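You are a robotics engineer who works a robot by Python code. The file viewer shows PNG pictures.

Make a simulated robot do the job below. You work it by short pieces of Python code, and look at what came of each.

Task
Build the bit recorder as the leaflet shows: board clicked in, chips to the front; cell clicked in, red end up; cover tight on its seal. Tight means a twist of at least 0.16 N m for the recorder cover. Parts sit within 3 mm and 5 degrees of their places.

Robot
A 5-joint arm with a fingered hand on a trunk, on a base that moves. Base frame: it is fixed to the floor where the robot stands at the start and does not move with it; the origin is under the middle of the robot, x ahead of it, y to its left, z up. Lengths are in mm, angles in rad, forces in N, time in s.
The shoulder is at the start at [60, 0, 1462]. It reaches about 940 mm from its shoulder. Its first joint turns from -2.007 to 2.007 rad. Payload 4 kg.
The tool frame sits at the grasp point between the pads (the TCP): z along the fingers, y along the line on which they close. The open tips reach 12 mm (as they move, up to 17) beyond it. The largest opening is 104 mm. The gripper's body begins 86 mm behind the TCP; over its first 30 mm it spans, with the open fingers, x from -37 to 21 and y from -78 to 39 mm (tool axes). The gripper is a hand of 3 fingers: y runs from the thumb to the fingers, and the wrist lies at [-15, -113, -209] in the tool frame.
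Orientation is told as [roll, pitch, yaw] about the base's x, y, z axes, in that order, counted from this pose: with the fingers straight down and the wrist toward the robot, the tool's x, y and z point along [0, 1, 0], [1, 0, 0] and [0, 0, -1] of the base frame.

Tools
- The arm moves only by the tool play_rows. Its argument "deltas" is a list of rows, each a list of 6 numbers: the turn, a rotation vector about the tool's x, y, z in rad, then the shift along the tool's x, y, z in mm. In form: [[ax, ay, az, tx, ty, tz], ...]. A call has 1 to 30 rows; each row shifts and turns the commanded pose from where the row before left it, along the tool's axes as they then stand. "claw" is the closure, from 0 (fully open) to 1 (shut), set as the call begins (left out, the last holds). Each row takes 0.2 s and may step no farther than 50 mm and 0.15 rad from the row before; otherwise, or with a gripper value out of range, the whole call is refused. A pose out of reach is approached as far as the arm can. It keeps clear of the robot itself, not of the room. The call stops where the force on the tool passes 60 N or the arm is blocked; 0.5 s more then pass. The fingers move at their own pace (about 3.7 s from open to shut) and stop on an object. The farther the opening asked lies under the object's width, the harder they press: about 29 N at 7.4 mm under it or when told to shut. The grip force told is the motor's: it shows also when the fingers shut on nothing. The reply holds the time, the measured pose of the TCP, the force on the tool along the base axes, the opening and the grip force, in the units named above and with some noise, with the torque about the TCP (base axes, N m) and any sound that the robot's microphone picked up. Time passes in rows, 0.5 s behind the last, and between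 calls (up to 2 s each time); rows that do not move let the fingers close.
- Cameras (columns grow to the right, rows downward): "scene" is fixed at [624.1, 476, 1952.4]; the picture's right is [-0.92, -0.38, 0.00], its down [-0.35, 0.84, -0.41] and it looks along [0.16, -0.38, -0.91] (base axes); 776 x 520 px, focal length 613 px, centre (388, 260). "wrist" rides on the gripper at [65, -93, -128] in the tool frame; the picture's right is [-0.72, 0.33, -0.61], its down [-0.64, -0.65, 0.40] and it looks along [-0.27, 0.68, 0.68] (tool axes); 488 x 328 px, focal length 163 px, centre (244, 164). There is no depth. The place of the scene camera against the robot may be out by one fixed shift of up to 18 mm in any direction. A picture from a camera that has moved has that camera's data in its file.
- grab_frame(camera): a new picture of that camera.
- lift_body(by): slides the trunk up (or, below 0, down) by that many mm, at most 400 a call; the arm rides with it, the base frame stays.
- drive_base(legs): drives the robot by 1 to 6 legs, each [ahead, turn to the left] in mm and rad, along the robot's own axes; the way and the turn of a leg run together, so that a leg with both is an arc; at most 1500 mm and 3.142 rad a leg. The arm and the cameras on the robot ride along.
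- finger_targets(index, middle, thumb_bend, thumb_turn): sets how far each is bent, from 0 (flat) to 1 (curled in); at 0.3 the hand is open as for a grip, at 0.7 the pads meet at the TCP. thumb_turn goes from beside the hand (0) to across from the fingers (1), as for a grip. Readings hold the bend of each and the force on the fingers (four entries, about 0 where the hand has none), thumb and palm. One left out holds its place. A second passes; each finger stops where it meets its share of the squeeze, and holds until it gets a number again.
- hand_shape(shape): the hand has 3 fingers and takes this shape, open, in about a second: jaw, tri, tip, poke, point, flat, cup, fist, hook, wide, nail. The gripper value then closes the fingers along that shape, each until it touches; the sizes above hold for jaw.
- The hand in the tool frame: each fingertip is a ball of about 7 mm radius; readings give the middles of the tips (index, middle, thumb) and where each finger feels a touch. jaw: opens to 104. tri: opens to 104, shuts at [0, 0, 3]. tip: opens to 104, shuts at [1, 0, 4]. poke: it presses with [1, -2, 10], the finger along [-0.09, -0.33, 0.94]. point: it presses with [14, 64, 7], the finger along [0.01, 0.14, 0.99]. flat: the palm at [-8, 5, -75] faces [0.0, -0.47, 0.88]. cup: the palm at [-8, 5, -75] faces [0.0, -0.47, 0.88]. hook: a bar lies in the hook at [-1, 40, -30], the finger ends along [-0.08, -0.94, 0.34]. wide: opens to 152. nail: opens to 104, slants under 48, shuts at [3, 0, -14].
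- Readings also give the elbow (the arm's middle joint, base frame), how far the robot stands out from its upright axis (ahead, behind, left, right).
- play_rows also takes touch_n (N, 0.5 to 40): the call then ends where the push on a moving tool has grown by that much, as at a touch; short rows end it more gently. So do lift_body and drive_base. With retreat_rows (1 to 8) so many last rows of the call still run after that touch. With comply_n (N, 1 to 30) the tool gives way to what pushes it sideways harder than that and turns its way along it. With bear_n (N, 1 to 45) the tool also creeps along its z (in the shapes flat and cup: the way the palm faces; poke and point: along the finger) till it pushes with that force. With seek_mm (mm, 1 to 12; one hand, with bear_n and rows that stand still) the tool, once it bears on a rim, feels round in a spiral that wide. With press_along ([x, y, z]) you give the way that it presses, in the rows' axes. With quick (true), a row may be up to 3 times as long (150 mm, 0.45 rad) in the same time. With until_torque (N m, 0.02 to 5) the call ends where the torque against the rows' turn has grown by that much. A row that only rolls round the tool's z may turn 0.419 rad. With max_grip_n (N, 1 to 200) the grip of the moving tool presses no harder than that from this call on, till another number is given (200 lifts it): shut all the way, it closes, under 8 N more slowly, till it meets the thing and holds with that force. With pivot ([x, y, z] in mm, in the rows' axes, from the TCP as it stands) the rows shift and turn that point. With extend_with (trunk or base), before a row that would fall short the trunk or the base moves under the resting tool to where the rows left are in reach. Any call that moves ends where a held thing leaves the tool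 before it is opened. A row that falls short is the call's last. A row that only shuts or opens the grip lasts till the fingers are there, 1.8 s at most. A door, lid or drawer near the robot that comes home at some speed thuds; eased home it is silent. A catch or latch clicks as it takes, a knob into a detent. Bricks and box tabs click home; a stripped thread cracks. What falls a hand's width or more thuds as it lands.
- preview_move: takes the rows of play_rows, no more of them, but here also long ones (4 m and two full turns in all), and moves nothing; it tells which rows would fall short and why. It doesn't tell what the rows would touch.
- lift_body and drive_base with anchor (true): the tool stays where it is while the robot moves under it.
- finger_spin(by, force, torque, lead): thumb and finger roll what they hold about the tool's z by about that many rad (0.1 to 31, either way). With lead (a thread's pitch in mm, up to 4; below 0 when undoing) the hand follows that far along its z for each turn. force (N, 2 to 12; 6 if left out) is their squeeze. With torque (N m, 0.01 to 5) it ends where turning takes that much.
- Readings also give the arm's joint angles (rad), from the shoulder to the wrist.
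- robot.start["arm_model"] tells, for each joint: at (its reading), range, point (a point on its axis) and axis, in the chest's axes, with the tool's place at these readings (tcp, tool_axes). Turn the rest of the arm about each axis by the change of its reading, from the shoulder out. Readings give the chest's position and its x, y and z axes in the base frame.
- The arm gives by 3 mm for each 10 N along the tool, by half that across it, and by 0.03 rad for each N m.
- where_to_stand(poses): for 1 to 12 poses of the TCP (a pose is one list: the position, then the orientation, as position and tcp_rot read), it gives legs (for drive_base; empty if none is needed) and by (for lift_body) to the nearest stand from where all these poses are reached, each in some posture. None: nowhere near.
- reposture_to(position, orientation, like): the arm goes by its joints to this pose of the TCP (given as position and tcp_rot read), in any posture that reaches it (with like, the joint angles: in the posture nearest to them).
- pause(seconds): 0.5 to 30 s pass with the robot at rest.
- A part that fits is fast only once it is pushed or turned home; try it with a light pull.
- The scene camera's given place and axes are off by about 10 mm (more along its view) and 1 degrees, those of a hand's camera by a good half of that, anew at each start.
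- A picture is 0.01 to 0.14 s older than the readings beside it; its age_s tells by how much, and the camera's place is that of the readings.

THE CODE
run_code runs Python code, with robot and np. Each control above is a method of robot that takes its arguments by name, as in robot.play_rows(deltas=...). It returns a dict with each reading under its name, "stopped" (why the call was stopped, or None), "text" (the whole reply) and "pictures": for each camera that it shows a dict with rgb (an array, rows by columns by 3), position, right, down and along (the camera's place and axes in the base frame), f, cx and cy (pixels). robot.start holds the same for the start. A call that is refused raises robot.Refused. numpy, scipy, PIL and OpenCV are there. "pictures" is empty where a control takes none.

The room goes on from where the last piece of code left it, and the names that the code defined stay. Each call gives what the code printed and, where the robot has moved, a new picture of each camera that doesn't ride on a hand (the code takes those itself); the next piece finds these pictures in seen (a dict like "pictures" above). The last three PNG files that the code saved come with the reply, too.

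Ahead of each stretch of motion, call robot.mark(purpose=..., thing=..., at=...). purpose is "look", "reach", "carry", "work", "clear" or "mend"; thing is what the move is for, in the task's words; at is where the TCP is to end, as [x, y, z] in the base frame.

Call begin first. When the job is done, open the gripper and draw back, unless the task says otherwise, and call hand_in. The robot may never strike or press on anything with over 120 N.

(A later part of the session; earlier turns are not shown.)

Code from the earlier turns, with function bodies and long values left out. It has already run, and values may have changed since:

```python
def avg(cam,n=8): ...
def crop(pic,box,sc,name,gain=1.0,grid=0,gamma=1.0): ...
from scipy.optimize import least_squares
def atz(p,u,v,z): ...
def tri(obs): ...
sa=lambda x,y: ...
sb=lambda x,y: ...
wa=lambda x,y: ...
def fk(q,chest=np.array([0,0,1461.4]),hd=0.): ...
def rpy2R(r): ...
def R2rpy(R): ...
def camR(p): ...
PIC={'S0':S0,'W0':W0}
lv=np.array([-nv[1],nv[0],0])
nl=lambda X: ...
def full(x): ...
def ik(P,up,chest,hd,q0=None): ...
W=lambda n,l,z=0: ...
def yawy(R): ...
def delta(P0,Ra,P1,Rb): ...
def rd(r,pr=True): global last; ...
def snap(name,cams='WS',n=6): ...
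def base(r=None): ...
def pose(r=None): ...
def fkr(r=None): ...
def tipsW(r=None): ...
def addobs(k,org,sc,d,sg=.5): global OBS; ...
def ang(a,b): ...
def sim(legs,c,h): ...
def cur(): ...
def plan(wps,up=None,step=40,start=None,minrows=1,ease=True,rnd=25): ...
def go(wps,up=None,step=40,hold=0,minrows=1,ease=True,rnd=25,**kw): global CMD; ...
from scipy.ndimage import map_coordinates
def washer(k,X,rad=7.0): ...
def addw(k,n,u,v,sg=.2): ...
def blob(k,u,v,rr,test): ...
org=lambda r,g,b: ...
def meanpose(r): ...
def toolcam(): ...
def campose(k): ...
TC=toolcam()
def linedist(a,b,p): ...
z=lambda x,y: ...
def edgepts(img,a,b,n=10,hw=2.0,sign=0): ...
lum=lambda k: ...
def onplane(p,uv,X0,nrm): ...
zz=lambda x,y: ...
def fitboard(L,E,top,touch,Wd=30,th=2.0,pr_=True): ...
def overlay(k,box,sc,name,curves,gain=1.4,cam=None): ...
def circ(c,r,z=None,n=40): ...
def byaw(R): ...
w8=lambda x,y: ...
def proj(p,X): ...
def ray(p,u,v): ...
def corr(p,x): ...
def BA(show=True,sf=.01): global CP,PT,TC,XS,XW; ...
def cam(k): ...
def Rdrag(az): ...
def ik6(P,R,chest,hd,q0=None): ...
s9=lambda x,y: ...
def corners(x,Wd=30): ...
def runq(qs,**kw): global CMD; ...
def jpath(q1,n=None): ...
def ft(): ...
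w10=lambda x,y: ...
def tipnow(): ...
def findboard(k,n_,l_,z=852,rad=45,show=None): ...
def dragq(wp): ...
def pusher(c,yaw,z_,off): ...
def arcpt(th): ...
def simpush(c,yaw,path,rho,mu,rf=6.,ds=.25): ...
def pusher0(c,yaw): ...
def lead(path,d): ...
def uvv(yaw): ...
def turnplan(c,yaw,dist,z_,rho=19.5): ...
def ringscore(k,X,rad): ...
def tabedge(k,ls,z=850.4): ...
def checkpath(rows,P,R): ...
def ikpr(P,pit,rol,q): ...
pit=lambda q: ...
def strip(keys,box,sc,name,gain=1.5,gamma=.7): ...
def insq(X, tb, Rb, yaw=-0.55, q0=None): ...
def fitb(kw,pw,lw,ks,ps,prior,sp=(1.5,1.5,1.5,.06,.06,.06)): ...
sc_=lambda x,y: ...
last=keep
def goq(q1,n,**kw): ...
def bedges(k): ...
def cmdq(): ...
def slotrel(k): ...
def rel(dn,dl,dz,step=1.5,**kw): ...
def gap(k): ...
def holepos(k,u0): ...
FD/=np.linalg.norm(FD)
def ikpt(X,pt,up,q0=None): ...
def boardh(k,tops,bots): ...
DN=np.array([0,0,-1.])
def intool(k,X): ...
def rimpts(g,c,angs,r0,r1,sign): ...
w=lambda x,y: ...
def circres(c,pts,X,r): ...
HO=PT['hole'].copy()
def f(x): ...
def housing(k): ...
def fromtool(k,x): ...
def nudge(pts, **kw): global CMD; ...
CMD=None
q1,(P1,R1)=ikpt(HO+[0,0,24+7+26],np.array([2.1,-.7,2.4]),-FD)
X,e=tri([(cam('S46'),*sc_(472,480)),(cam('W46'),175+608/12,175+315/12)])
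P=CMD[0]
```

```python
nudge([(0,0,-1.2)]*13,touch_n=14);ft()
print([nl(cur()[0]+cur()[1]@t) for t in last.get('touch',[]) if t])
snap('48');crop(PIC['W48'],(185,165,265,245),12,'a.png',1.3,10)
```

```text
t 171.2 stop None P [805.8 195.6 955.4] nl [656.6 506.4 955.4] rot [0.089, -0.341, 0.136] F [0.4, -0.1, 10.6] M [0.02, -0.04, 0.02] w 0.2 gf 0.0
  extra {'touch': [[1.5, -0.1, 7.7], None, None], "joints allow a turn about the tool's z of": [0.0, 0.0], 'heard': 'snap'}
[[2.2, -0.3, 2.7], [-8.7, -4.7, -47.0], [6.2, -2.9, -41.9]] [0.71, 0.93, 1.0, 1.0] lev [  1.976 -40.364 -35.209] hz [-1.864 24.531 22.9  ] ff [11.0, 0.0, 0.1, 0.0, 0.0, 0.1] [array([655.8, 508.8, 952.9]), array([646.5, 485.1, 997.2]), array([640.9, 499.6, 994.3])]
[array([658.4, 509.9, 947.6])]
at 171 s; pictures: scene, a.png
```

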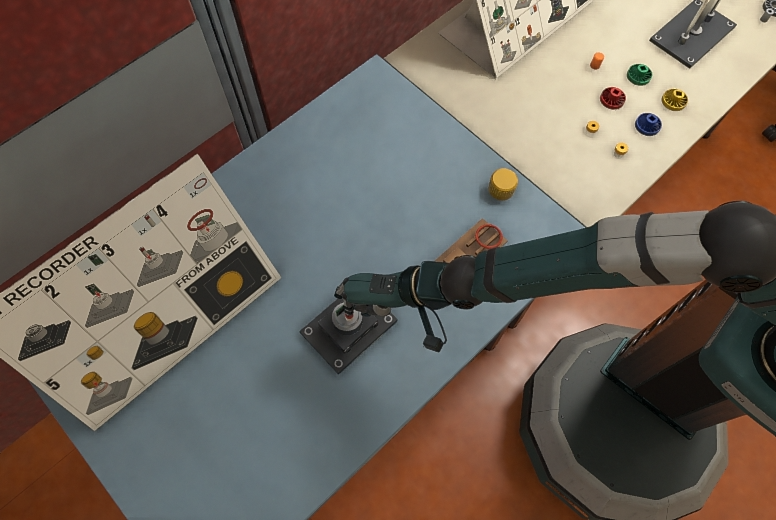

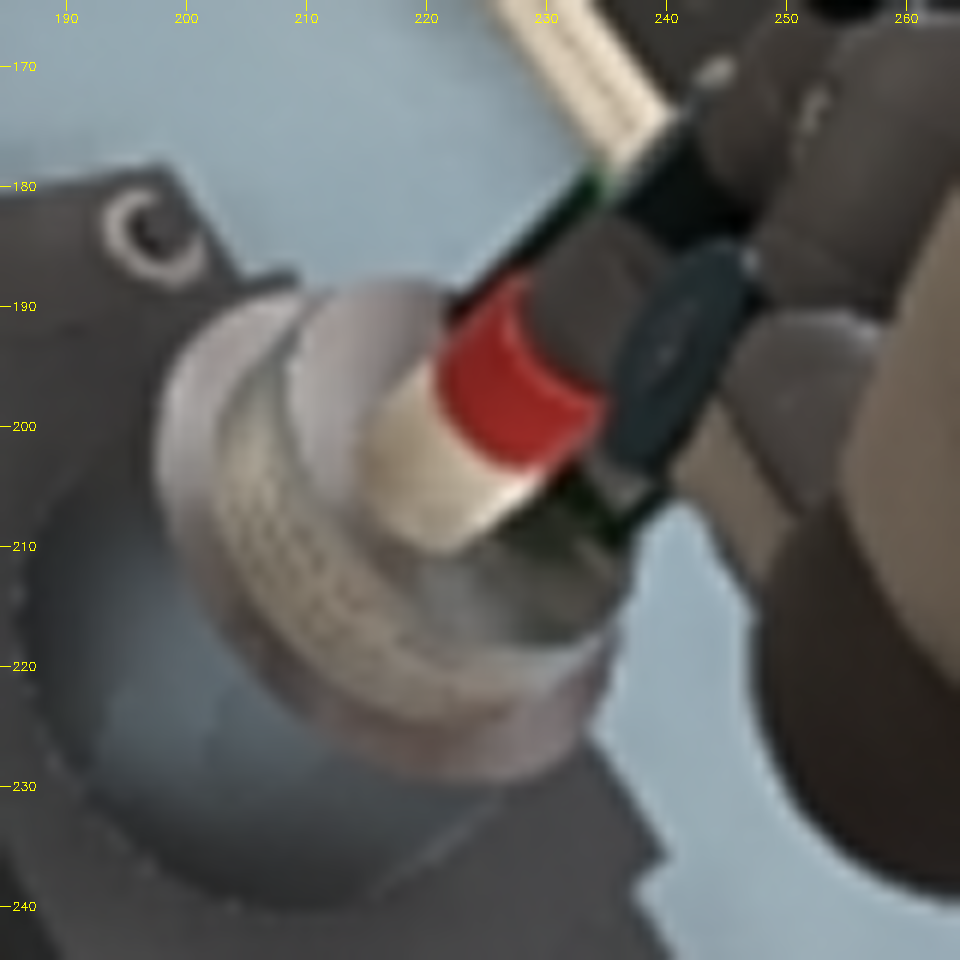

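```python
RG=PT['ring'].copy();robot.mark(purpose='reach',thing='seal',at=(RG+[0,0,5]).tolist())
nudge([(0,0,8),(0,0,16),(0,-2,16)]);snap('49')
crop(PIC['W49'],(170,180,250,260),12,'a.png',1.3,10)
CMD=None;go([RG+[0,0,62]+60*lv+[0,0,15],RG+[0,0,50]],DN,step=36,rnd=30)
rd(robot.hand_shape(shape='jaw'));ft();snap('50')
crop(PIC['W50'],(160,160,280,280),8,'b.png',1.3,10);crop(PIC['S50'],(315,275,385,345),14,'c.png',1.3,10)
```

```text
t 172.3 stop None P [804.9 192.6 988.5] nl [657.  503.3 988.5] rot [0.085, -0.333, 0.135] F [-1.0, -0.2, 0.8] M [0.01, -0.01, 0.01] w 0.2 gf 0.1
  extra {"joints allow a turn about the tool's z of": [0.0, 0.0]}
t 175.2 stop None P [631.1 -73.9 917.5] nl [606.6 189.2 917.5] rot [0.005, 0.006, -0.212] F [-0.1, 0.6, 0.6] M [-0.02, -0.02, -0.03] w 0.2 gf 0.1
  extra {"joints allow a turn about the tool's z of": [0.0, 0.0]}
  rows 12 aim [630.758 -76.336 917.967] err [ 0.454  1.96  -0.817] rot err [ 0.005  0.004 -0.001] chest z 1108.9
t 176.1 stop None P [631.7 -74.7 918.3] nl [607.5 188.7 918.3] rot [0.003, 0.005, -0.215] F [-0.1, 0.5, 0.0] M [0.04, -0.03, 0.03] w 94.0 gf 0.0
[[5.0, 55.4, 4.0], [-10.7, 50.9, 4.6], [0.1, -56.4, 3.3]] [0.32, 0.36, 0.34, 0.98] lev [ 36.534  34.307 -31.307] hz [ 41.837  37.882 -47.029] ff [0.0, 0.0, 0.0, 0.0, 0.1, 0.0] [array([660.7, 204.8, 914. ]), array([659.5, 188.5, 913.4]), array([552.2, 177.4, 915.3])]
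at 176 s; pictures: scene, a.png, b.png, c.png
```

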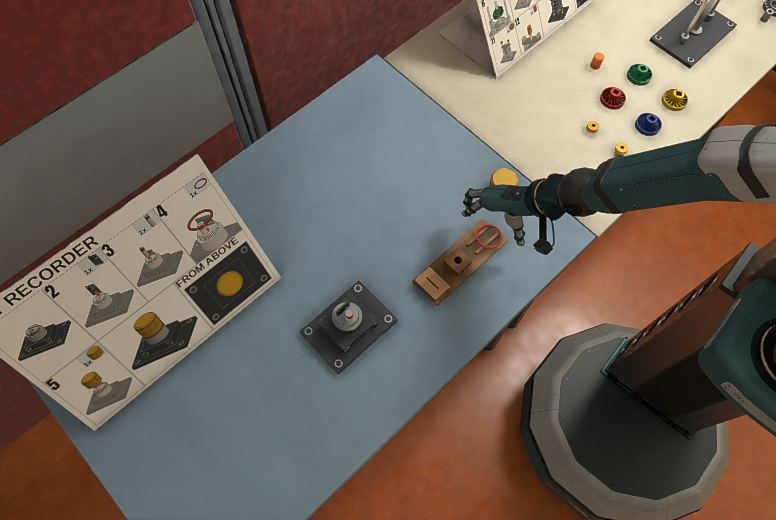

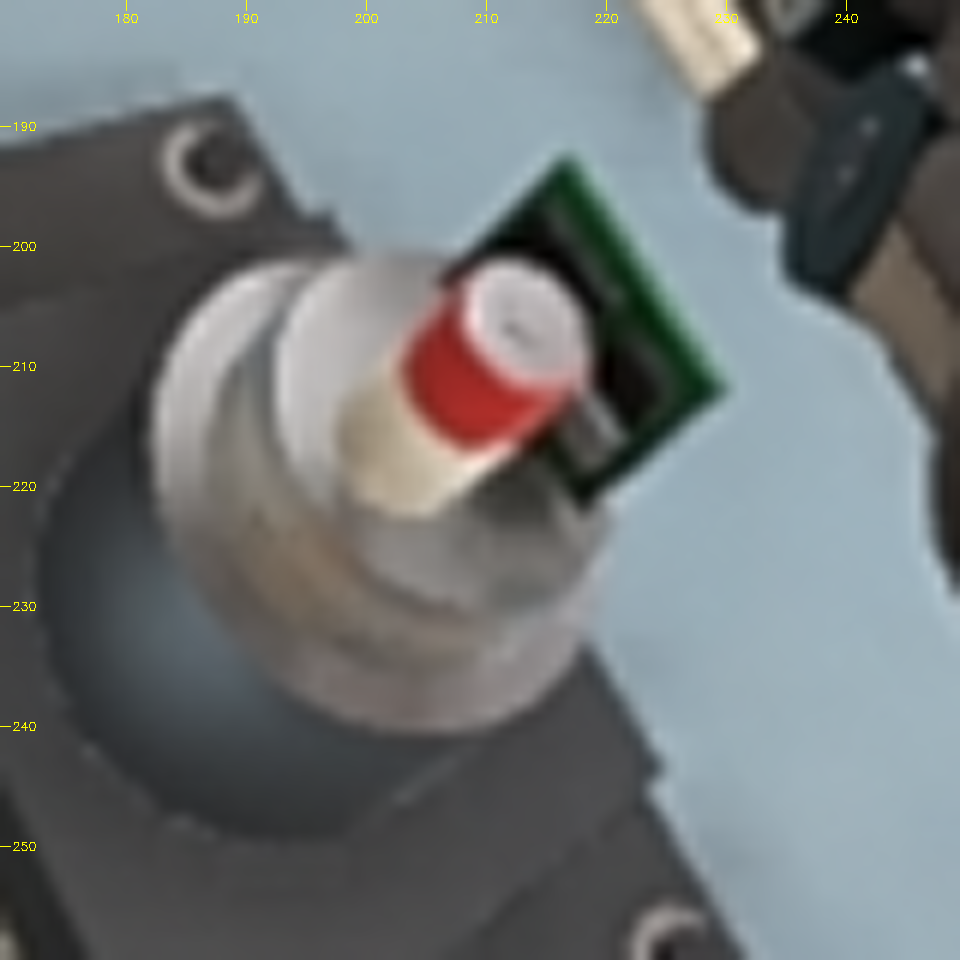

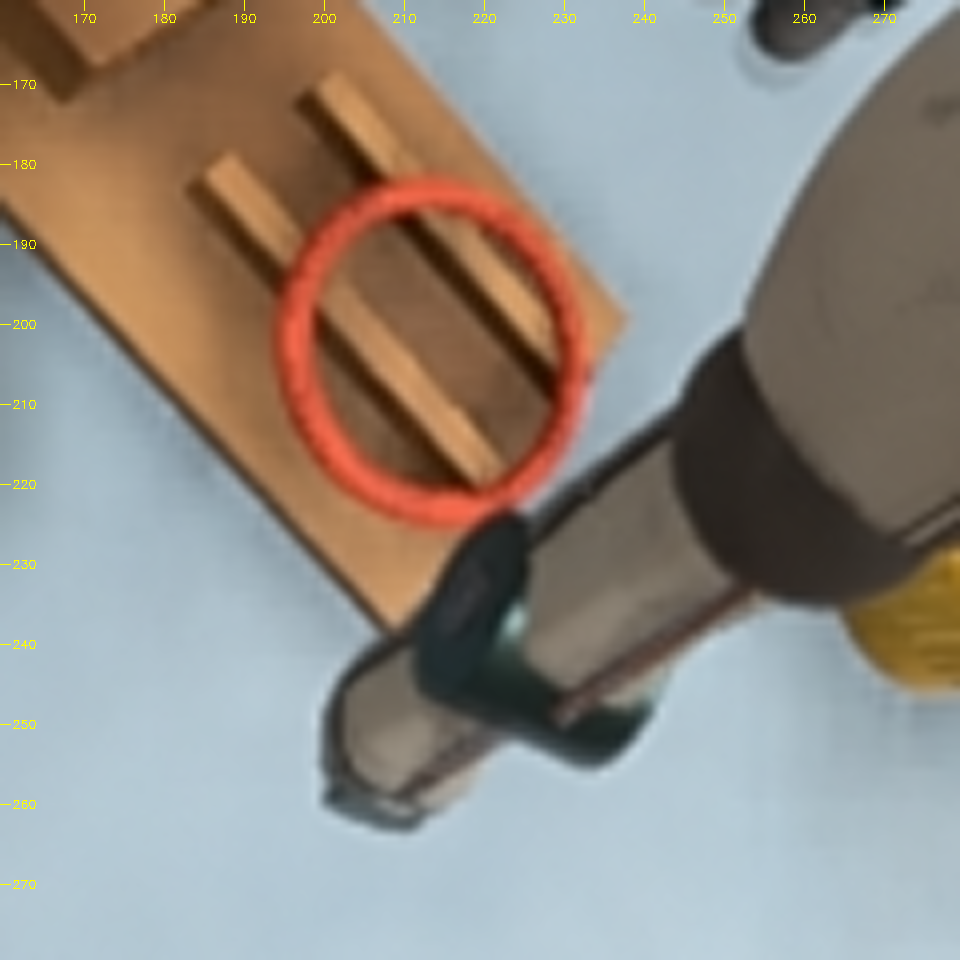

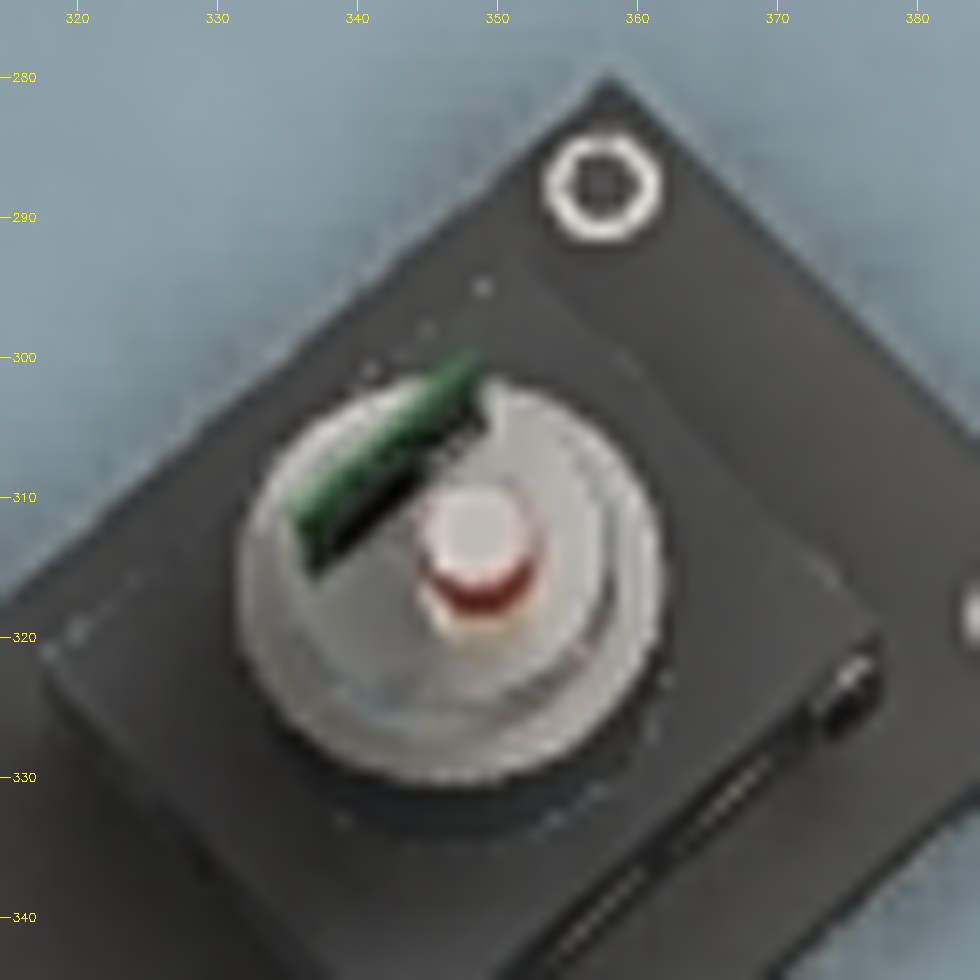

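```python
addobs('W50',(160,160),8,dict(tr_fr=(631,317),cb_nr=(96,68)))
def ringpts(k,X,r,angs=np.arange(0,360,10),R=np.eye(3)):
    im=PIC[k]['rgb'];red=(im[...,0]-1.7*im[...,1]);c=cam(k);out=[];ws=[]
    for t in np.radians(angs):
        d=R@np.array([np.cos(t),np.sin(t),0]);rr=np.arange(r-6,r+6,.1);uv=proj(c,X+rr[:,None]*d);pr=map_coordinates(red,(uv-.5)[:,::-1].T,order=3)
        lo=max(pr[0],pr[-1])
        if pr.max()<8 or lo>0: continue
        th=(pr.max()+lo)/2;wt=np.clip(pr-th,0,None);out.append(wt@uv/wt.sum());ws.append((pr>th).sum()*.1)
    return np.array(out),np.median(ws)
for k in('S0','W10','W50','W37','W14','W8'):
    pts,wd=ringpts(k,RG,24.5);so=least_squares(lambda x:circres(cam(k),pts,np.r_[x[:2],RG[2]],x[2]),[*RG[:2],24.5],loss='soft_l1',f_scale=.3);X=np.r_[so.x[:2],RG[2]]
    print(k,len(pts),nl(X),so.x[2].round(2),wd);addobs(k,(0,0),1,dict(ring=(*proj(cam(k),X),.2 if len(pts)>25 else .4)))
BA(['ring','tr_fr']);RG=PT['ring'].copy()
c=cam('W50');print([np.linalg.norm(atz(c,160+x/8,160+y/8,RG[2])-RG).round(1) for x,y in((415,175),(418,210),(452,492),(455,528))])
X,e=tri([(cam('S50'),*sc_(478,533)),(cam('W49'),170+526/12,180+322/12)]);print('cell top',nl(X),e)
```

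```text
S0 35 [607.2 187.4 868. ] 24.06 5.800000000000001
W10 35 [607.7 187.  868. ] 24.03 5.300000000000001
W50 29 [607.2 187.6 868. ] 24.13 5.9
W37 17 [607.4 186.4 868. ] 24.16 5.2
W14 33 [607.1 185.6 868. ] 24.43 5.7
W8 21 [607.  188.7 868. ] 23.96 5.800000000000001
cost 91.0 XS [-0.152 17.54  -7.198 -0.002  0.004  0.009 -0.005  0.003] XW [ 1.017  4.865  0.73  -0.003  0.013 -0.007  0.001 -0.   ] sdW [0.396 0.409 0.836 0.001 0.001 0.001 0.003 0.001]
ring [607.4 187.  867.9] [0.4 0.5 0.8] W0:0.2 W1:0.4 S0:0.1 W10:0.1 W50:0.1 W37:0.3 W14:0.2 W8:0.5
tr_fr [647.2 160.4 855.2] [0.6 0.7 0.9] S0:0.2 W0:0.2 W3:0.3 W10:0.1 W14:0.5 W50:0.4
[np.float64(27.4), np.float64(21.5), np.float64(21.9), np.float64(27.0)]
cell top [658.7 509.2 948.9] [0.3, 0.3]
at 176 s; pictures: none, as the robot has not moved
```

```python
rt=np.array([-1.5,0,2.9]);q1,(P1,R1)=ikpt(RG,rt,DN);CMD=None
go([P1],DN,step=8,claw=.35,touch_n=3);ft();snap('51','W')
def ringfit(k,X0,fixz=True):
    pts,wd=ringpts(k,X0,24.2);so=least_squares(lambda x:circres(cam(k),pts,x,24.1),X0,loss='soft_l1',f_scale=.3)
    s2=least_squares(lambda x:circres(cam(k),pts,np.r_[x,X0[2]],24.1),X0[:2],loss='soft_l1',f_scale=.3)
    print(k,len(pts),'free',intool(k,so.x),'z fixed',intool(k,np.r_[s2.x,X0[2]]));return np.r_[s2.x,X0[2]]
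ringfit('W51',RG);print(campose('W51')[0],pose()[0],fkr()[0],P1)
crop(PIC['W51'],(185,140,295,250),9,'a.png',1.3,10)
```

```text
t 178.8 stop None P [631.7 -73.6 870.3] nl [607.  189.7 870.3] rot [0.002, 0.001, -0.208] F [0.4, 0.2, -0.6] M [0.03, -0.02, 0.01] w 67.9 gf 0.0
  extra {"joints allow a turn about the tool's z of": [0.0, 0.0]}
  rows 8 aim [631.281 -74.776 870.769] err [ 0.695  0.418 -1.245] rot err [ 0.002 -0.    -0.001] chest z 1108.9
[[6.4, 40.9, 3.3], [-11.1, 41.0, 5.0], [0.0, -41.2, 4.1]] [0.44, 0.44, 0.44, 0.99] lev [ 27.249  28.668 -21.52 ] hz [ 30.678  29.735 -35.371] ff [0.0, 0.1, 0.0, 0.0, 0.1, 0.0] [array([645.7, 204.5, 867. ]), array([649.4, 187.4, 865.2]), array([566.7, 181.1, 866.2])]
W51 17 free [-2.231  0.636  3.541] z fixed [-1.976  0.086  2.817]
[632.427 -74.141 870.689] [631.7 -73.6 870.3] [632.254 -75.115 868.747] [631.281 -74.776 870.769]
at 179 s; pictures: scene, a.png
```

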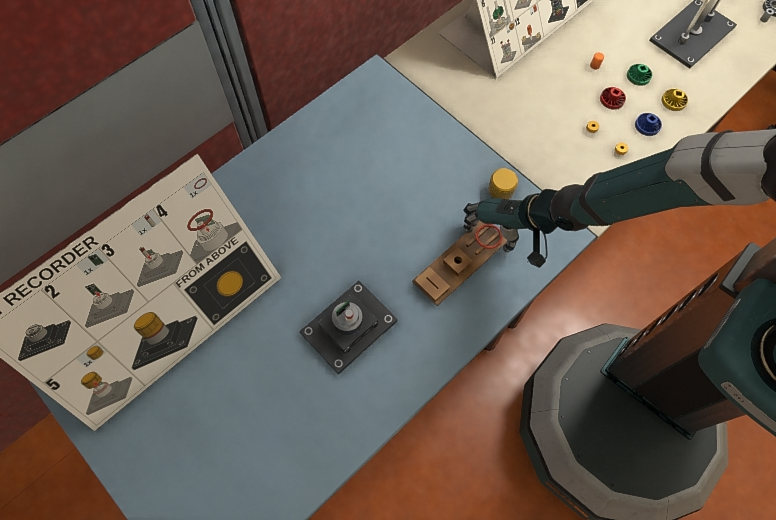

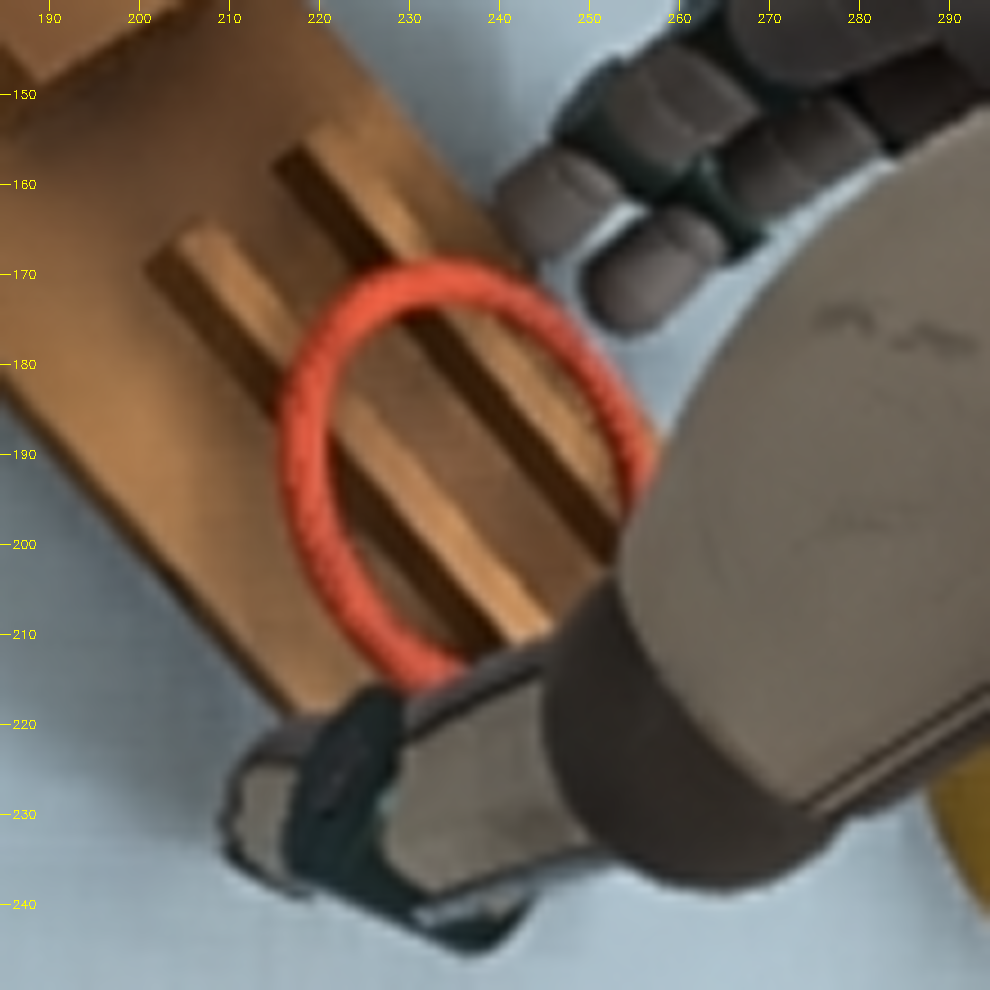

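```python
rd(robot.play_rows(deltas=[[0]*6]*5,claw=1.0,max_grip_n=4));ft()
if min(last['finger forces'][0],last['finger forces'][1])<.6: rd(robot.pause(seconds=.6));ft()
snap('52','W')
robot.mark(purpose='carry',thing='seal',at=W(667,510,920).tolist())
rel(0,0,14,step=5);ft();snap('53')
strip(['W52','W53'],(205,155,275,240),8,'a.png',1.3,1)
```

```text
t 181.0 stop None P [631.4 -73.5 870.5] nl [606.7 189.7 870.5] rot [0.002, 0.003, -0.208] F [-0.2, 0.0, -0.1] M [0.01, 0.0, -0.01] w 46.9 gf 4.1
  extra {'mean force': [0.06, 0.08, -0.05], 'touch': [[5.9, 25.3, 3.9], [-8.0, 25.5, 3.8], [0.3, -27.1, 2.4]], "joints allow a turn about the tool's z of": [0.0, 0.0]}
[[5.3, 30.1, 3.9], [-11.9, 28.9, 4.3], [0.0, -32.2, 4.0]] [0.52, 0.52, 0.51, 1.0] lev [ 21.229  20.827 -16.184] hz [ 21.692  20.493 -28.123] ff [1.7, 1.6, 0.1, 0.1, 3.5, 0.1] [array([635. , 201.2, 866.5]), array([637.4, 184.1, 866.1]), array([575.2, 182.9, 866.6])]
t 181.9 stop None P [631.1 -75.5 885.3] nl [607.2 187.7 885.3] rot [0.002, 0.001, -0.208] F [0.5, 0.3, 0.0] M [0.02, 0.0, -0.01] w 46.9 gf 4.4
  extra {'touch': [[6.3, 24.9, 3.6], [-8.5, 25.2, 4.2], [0.3, -27.6, 3.0]], "joints allow a turn about the tool's z of": [0.0, 0.0]}
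  rows 3 aim [631.281 -74.776 884.769] err [-0.21  -0.435 -0.857] rot err [ 0.002  0.001 -0.001] chest z 1108.9
[[5.3, 30.1, 3.9], [-11.9, 28.9, 4.3], [0.0, -32.2, 4.0]] [0.52, 0.52, 0.51, 1.0] lev [ 21.229  20.827 -16.184] hz [ 21.692  20.493 -28.123] ff [1.8, 1.6, 0.0, 0.0, 3.5, 0.1] [array([635.6, 199.2, 881.4]), array([638. , 182.1, 880.9]), array([575.8, 181. , 881.3])]
at 182 s; pictures: scene, a.png
```

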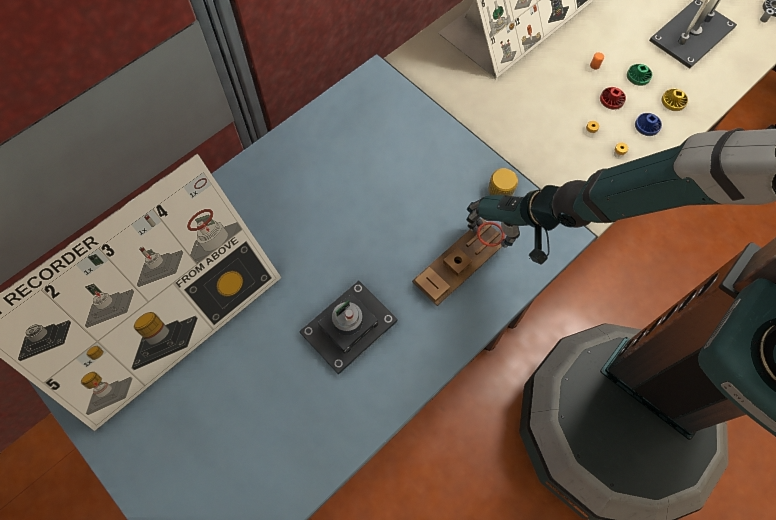

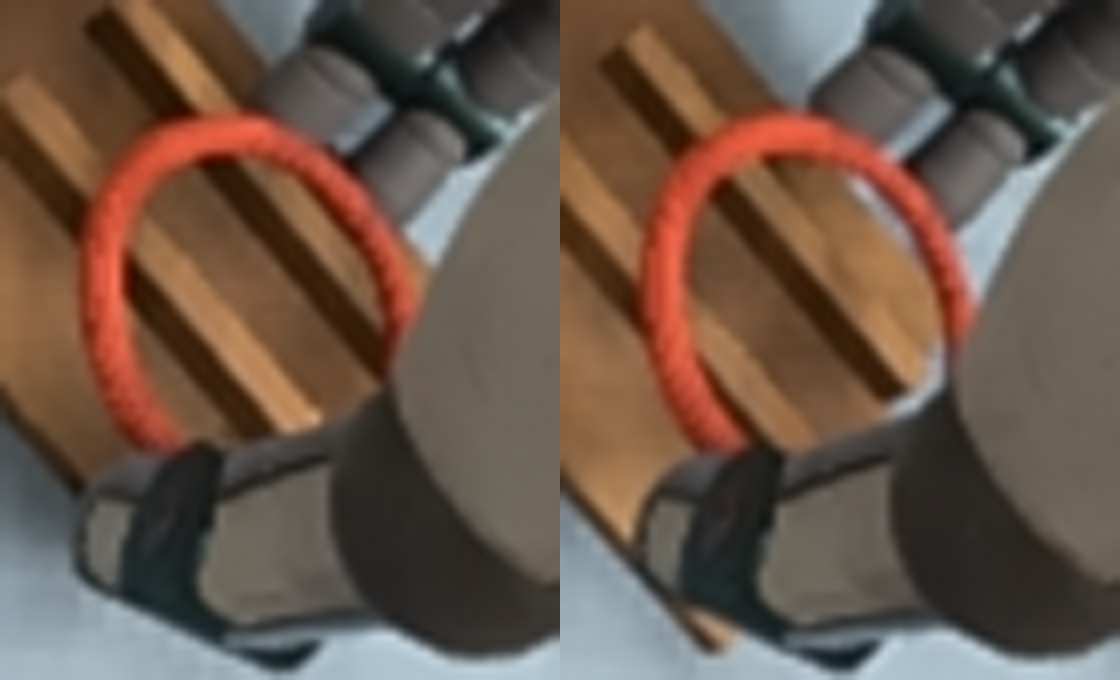

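```python
def ringtool(k):
    P,R=np.zeros(3),np.eye(3);CP['WT']=TC;PIC['WT']=PIC[k];pts,wd=ringpts('WT',np.array([-1.5,-1,3.]),24.2);del CP['WT'],PIC['WT']
    so=least_squares(lambda x:np.r_[circres(TC,pts,x,24.1),(x[2]-3.1)*1.0],[-1.5,-1,3],loss='soft_l1',f_scale=.3);print(k,len(pts),so.x,so.cost);return so.x
rt=ringtool('W53');CEN=W(667,509.6,913)
q1,(P1,R1)=ikpt(np.r_[CEN[:2],964],rt,DN);P=CMD[0]
go([P+[0,0,30]+20*lv,P1-70*lv+[0,0,6],P1],DN,step=32,rnd=45);ft();snap('54')
rt=ringtool('W54');crop(PIC['W54'],(180,150,280,250),10,'a.png',1.3,10);crop(PIC['S54'],(315,275,385,345),14,'b.png',1.3,10)
print(nl(fromtool('W54',rt)-housing('W54')))
```

```text
W53 21 [-1.574 -0.326  3.559] 1.3833304693804243
t 185.2 stop None P [815.1 195.4 967.4] nl [665.2 510.  967.4] rot [-0.001, -0.006, 0.224] F [-0.3, 0.4, 0.5] M [-0.02, 0.0, -0.01] w 47.3 gf 4.4
  extra {'touch': [[5.6, 24.4, 4.7], [-8.0, 24.4, 4.4], [-0.4, -28.2, 2.4]], "joints allow a turn about the tool's z of": [0.0, 0.0]}
  rows 14 aim [816.576 195.857 967.559] err [-0.935 -0.398 -1.434] rot err [ 0.001 -0.005 -0.   ] chest z 1108.9
[[5.3, 30.1, 3.9], [-9.4, 29.2, 3.3], [-0.4, -34.1, 2.3]] [0.53, 0.53, 0.51, 1.0] lev [ 21.229  20.209 -18.685] hz [ 21.692  21.334 -28.618] ff [1.4, 2.1, 0.0, 0.1, 3.6, 0.0] [array([686.1, 532.3, 963.7]), array([694.2, 520. , 964.3]), array([638.1, 489.3, 964.9])]
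W54 21 [-1.464 -1.288  2.687] 0.6605487221518723
W54 [665.8 509.6   0. ] 27.01071882833819 0.14167874800294697
[-0.5 -0.5 50.2]
at 185 s; pictures: scene, a.png, b.png
```

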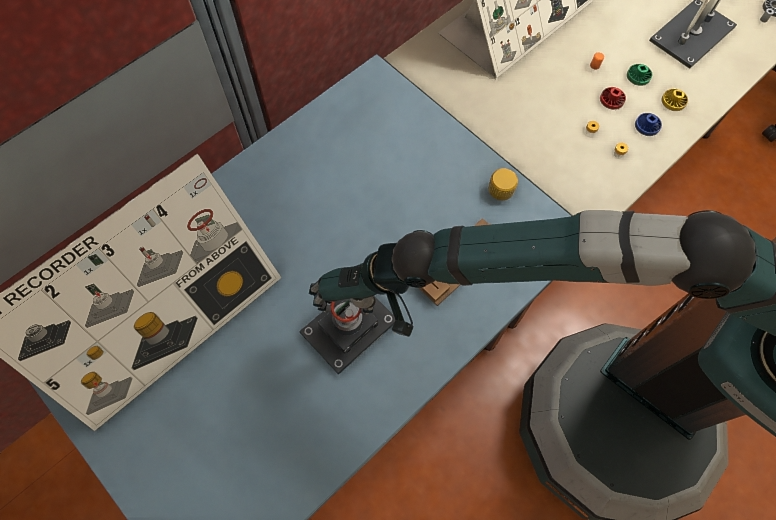

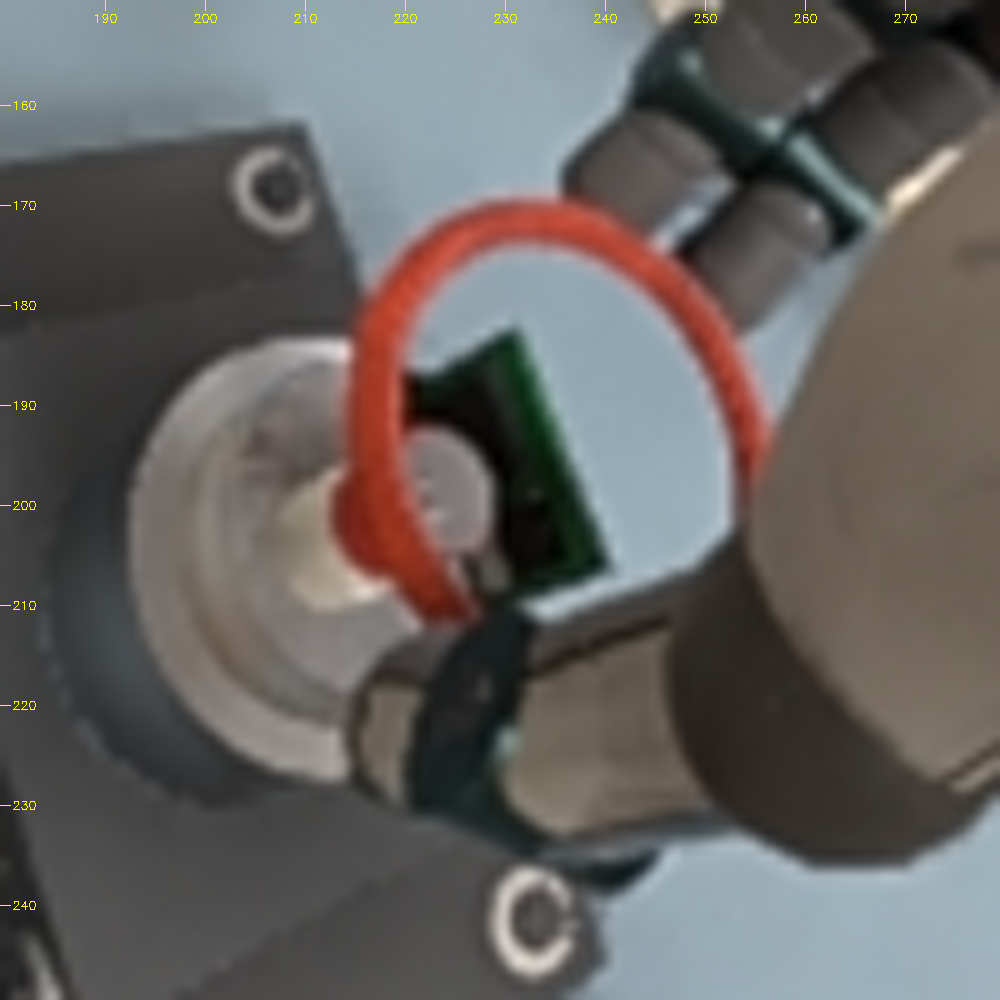

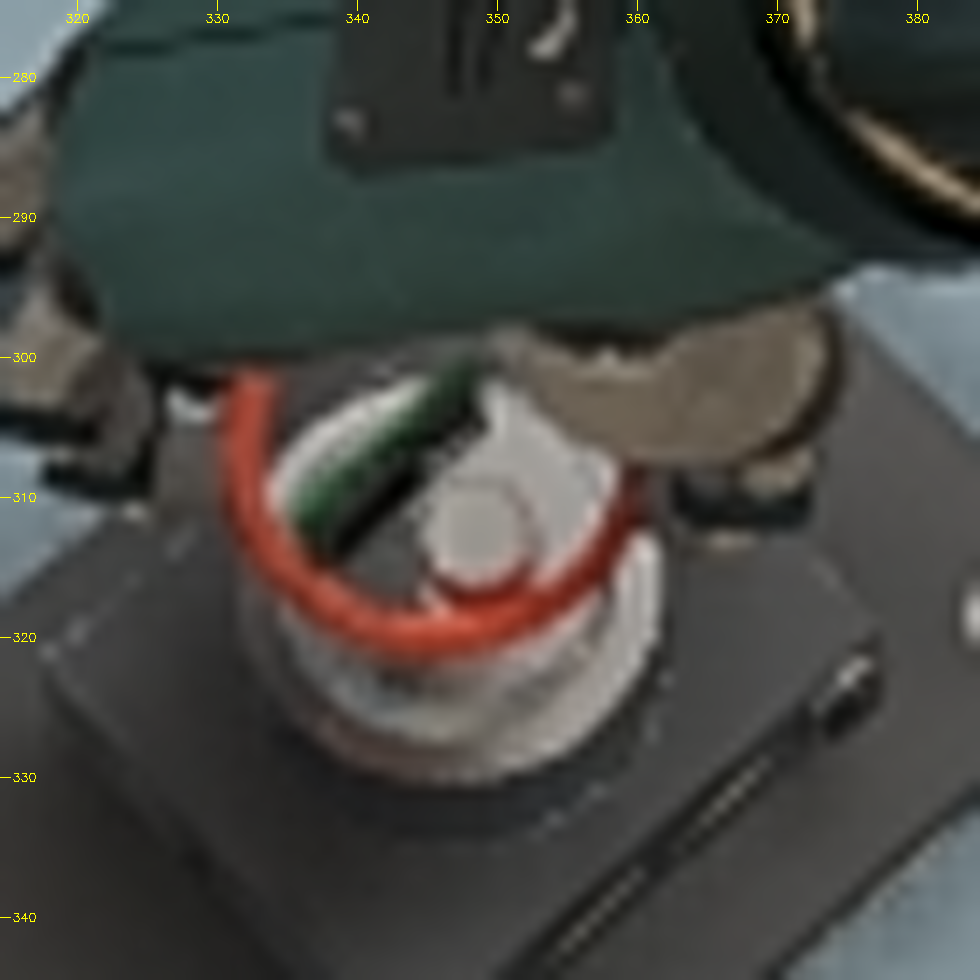

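```python
rel(.5,.5,-32,step=8);ft();snap('55')
rt=ringtool('W55');crop(PIC['W55'],(190,140,290,240),10,'a.png',1.3,10);crop(PIC['S55'],(315,275,385,345),14,'b.png',1.3,10)
def washoff(k):
    o=[]
    for n in('w_fl','w_fr','w_nr','w_nl'):
        uv=proj(cam(k),circ(PT[n],9))
        if uv.min()<2 or uv[:,0].max()>486 or uv[:,1].max()>326: continue
        u,r_=washer(k,PT[n]);X=atz(cam(k),*u,PT[n][2]);sc=ringscore(k,X,r_);print(n,round(r_,2),round(sc,2),nl(X-PT[n]))
        if 5.9<r_<6.8 and sc>1.3: o.append(X-PT[n])
    return np.mean(o,0)
print(nl(fromtool('W55',rt)-CEN-washoff('W55')))
pts,wd=ringpts('S55',np.r_[CEN[:2],931],24.2);so=least_squares(lambda x:circres(cam('S55'),pts,np.r_[x,931],24.1),CEN[:2],loss='soft_l1',f_scale=.3);print(len(pts),nl(np.r_[so.x,931]-CEN))
```

```text
t 186.6 stop None P [816.4 197.8 935.7] nl [665.4 512.8 935.7] rot [-0.001, -0.006, 0.224] F [1.6, -0.1, 0.4] M [0.04, 0.0, 0.0] w 47.2 gf 4.2
  extra {'touch': [[5.7, 24.1, 4.4], [-8.1, 25.2, 4.4], [0.5, -28.1, 2.7]], "joints allow a turn about the tool's z of": [0.0, 0.0]}
  rows 5 aim [817.236 196.11  935.559] err [-0.66   0.738 -0.696] rot err [ 0.001 -0.005 -0.001] chest z 1108.9
[[5.3, 30.1, 3.9], [-9.4, 29.2, 3.3], [0.2, -33.0, 2.6]] [0.53, 0.53, 0.51, 1.0] lev [ 21.229  20.209 -17.783] hz [ 21.692  21.334 -27.92 ] ff [2.0, 2.1, 0.0, 0.1, 3.9, 0.0] [array([686.3, 535.1, 932. ]), array([694.4, 522.7, 932.6]), array([638.8, 493.1, 932.9])]
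W55 17 [-1.197 -0.726  2.985] 0.7826362337214384
w_fl 6.35 1.52 [-0.1  0.6  0. ]
w_fr 6.65 1.2 [0.4 0.9 0. ]
w_nr 6.33 1.82 [0.2 0.6 0. ]
w_nl 6.26 1.95 [0.2 0.3 0. ]
[-0.4  0.5 20.2]
18 [-0.6 -0.7 18. ]
at 187 s; pictures: scene, a.png, b.png
```

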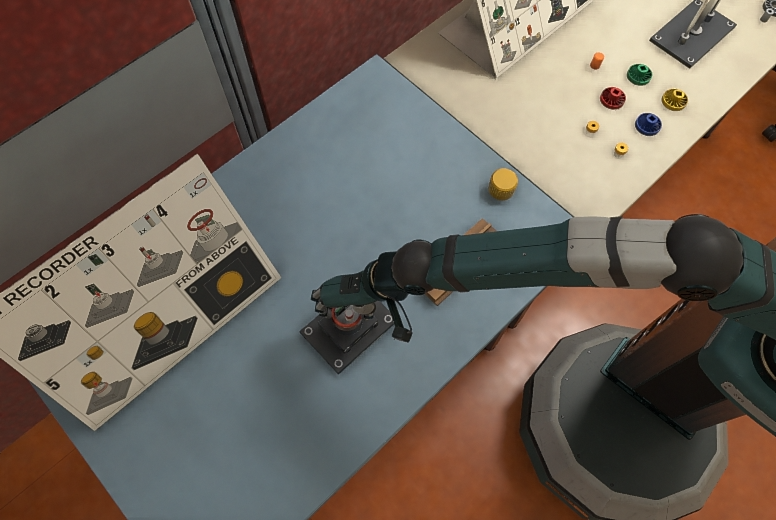

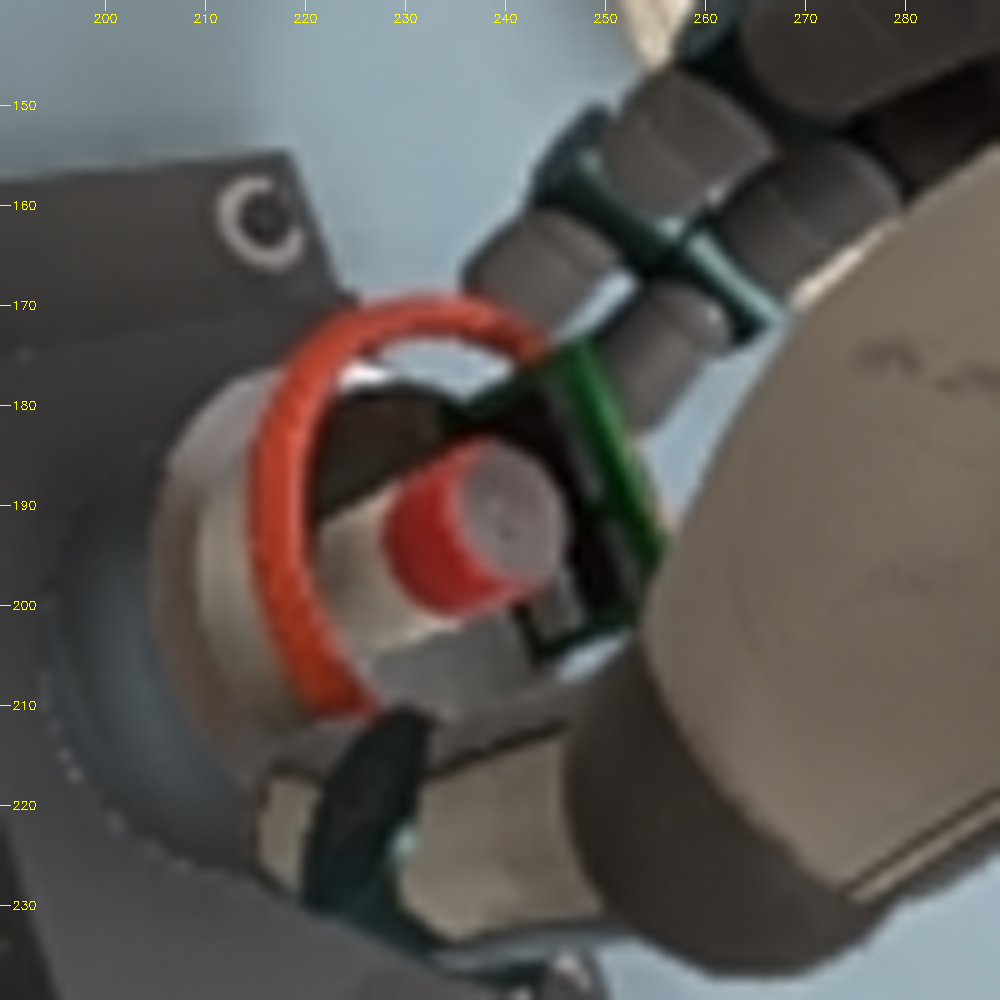

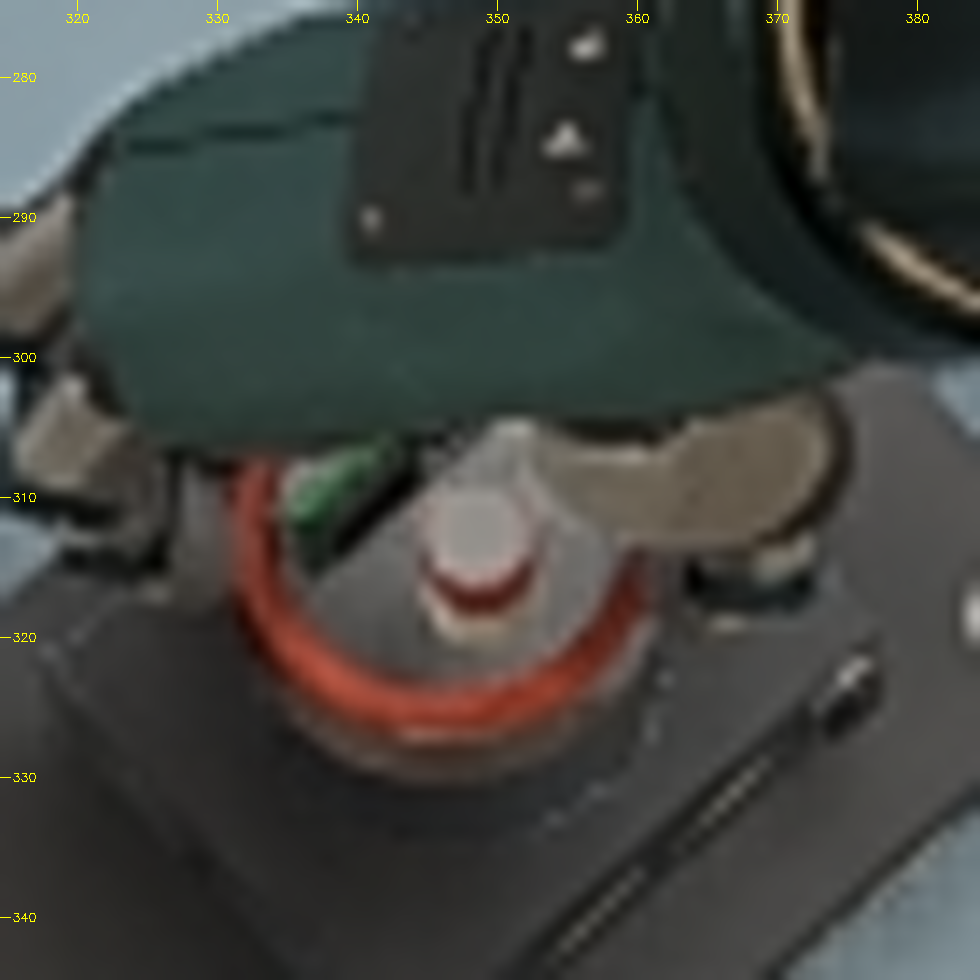

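```python
P=CMD[0];go([P+W(.6,-.1,-2),P+W(.6,-.1,-18)],DN,step=1.6,ease=False,rnd=.3,touch_n=2);ft();snap('56')
rt=ringtool('W56');crop(PIC['W56'],(190,140,290,240),10,'a.png',1.3,10);crop(PIC['S56'],(315,275,385,345),14,'b.png',1.3,10)
print(nl(fromtool('W56',rt)-CEN-washoff('W56')))
```

```text
t 189.3 stop None P [815.8 196.2 917.6] nl [665.5 511.1 917.6] rot [-0.001, -0.006, 0.224] F [-0.3, -0.4, -0.6] M [-0.01, 0.05, 0.0] w 47.9 gf 4.1
  extra {'touch': [[6.0, 24.8, 3.8], [-9.1, 25.2, 4.8], [0.2, -27.3, 2.8]], "joints allow a turn about the tool's z of": [0.0, 0.0]}
  rows 12 aim [817.744 195.775 917.559] err [-1.195  0.213 -0.533] rot err [ 0.001 -0.005  0.   ] chest z 1108.8
[[5.3, 30.1, 3.9], [-11.5, 29.8, 2.6], [0.2, -33.0, 2.6]] [0.52, 0.53, 0.51, 1.0] lev [ 21.229  20.011 -17.783] hz [ 21.692  22.235 -27.92 ] ff [1.8, 1.5, 0.1, 0.0, 3.5, 0.0] [array([686.4, 533.4, 913.9]), array([696.2, 519.7, 915.2]), array([639. , 491.4, 914.8])]
W56 16 [-0.396 -1.414  2.972] 1.9739511450824712
w_fl 6.4 1.44 [0.1 0.9 0. ]
w_fr 6.35 1.28 [0.  0.9 0. ]
w_nr 6.34 1.83 [0.1 0.8 0. ]
w_nl 6.38 1.85 [0.2 0.8 0. ]
[-1.1  0.7  3.2]
at 189 s; pictures: scene, a.png, b.png
```

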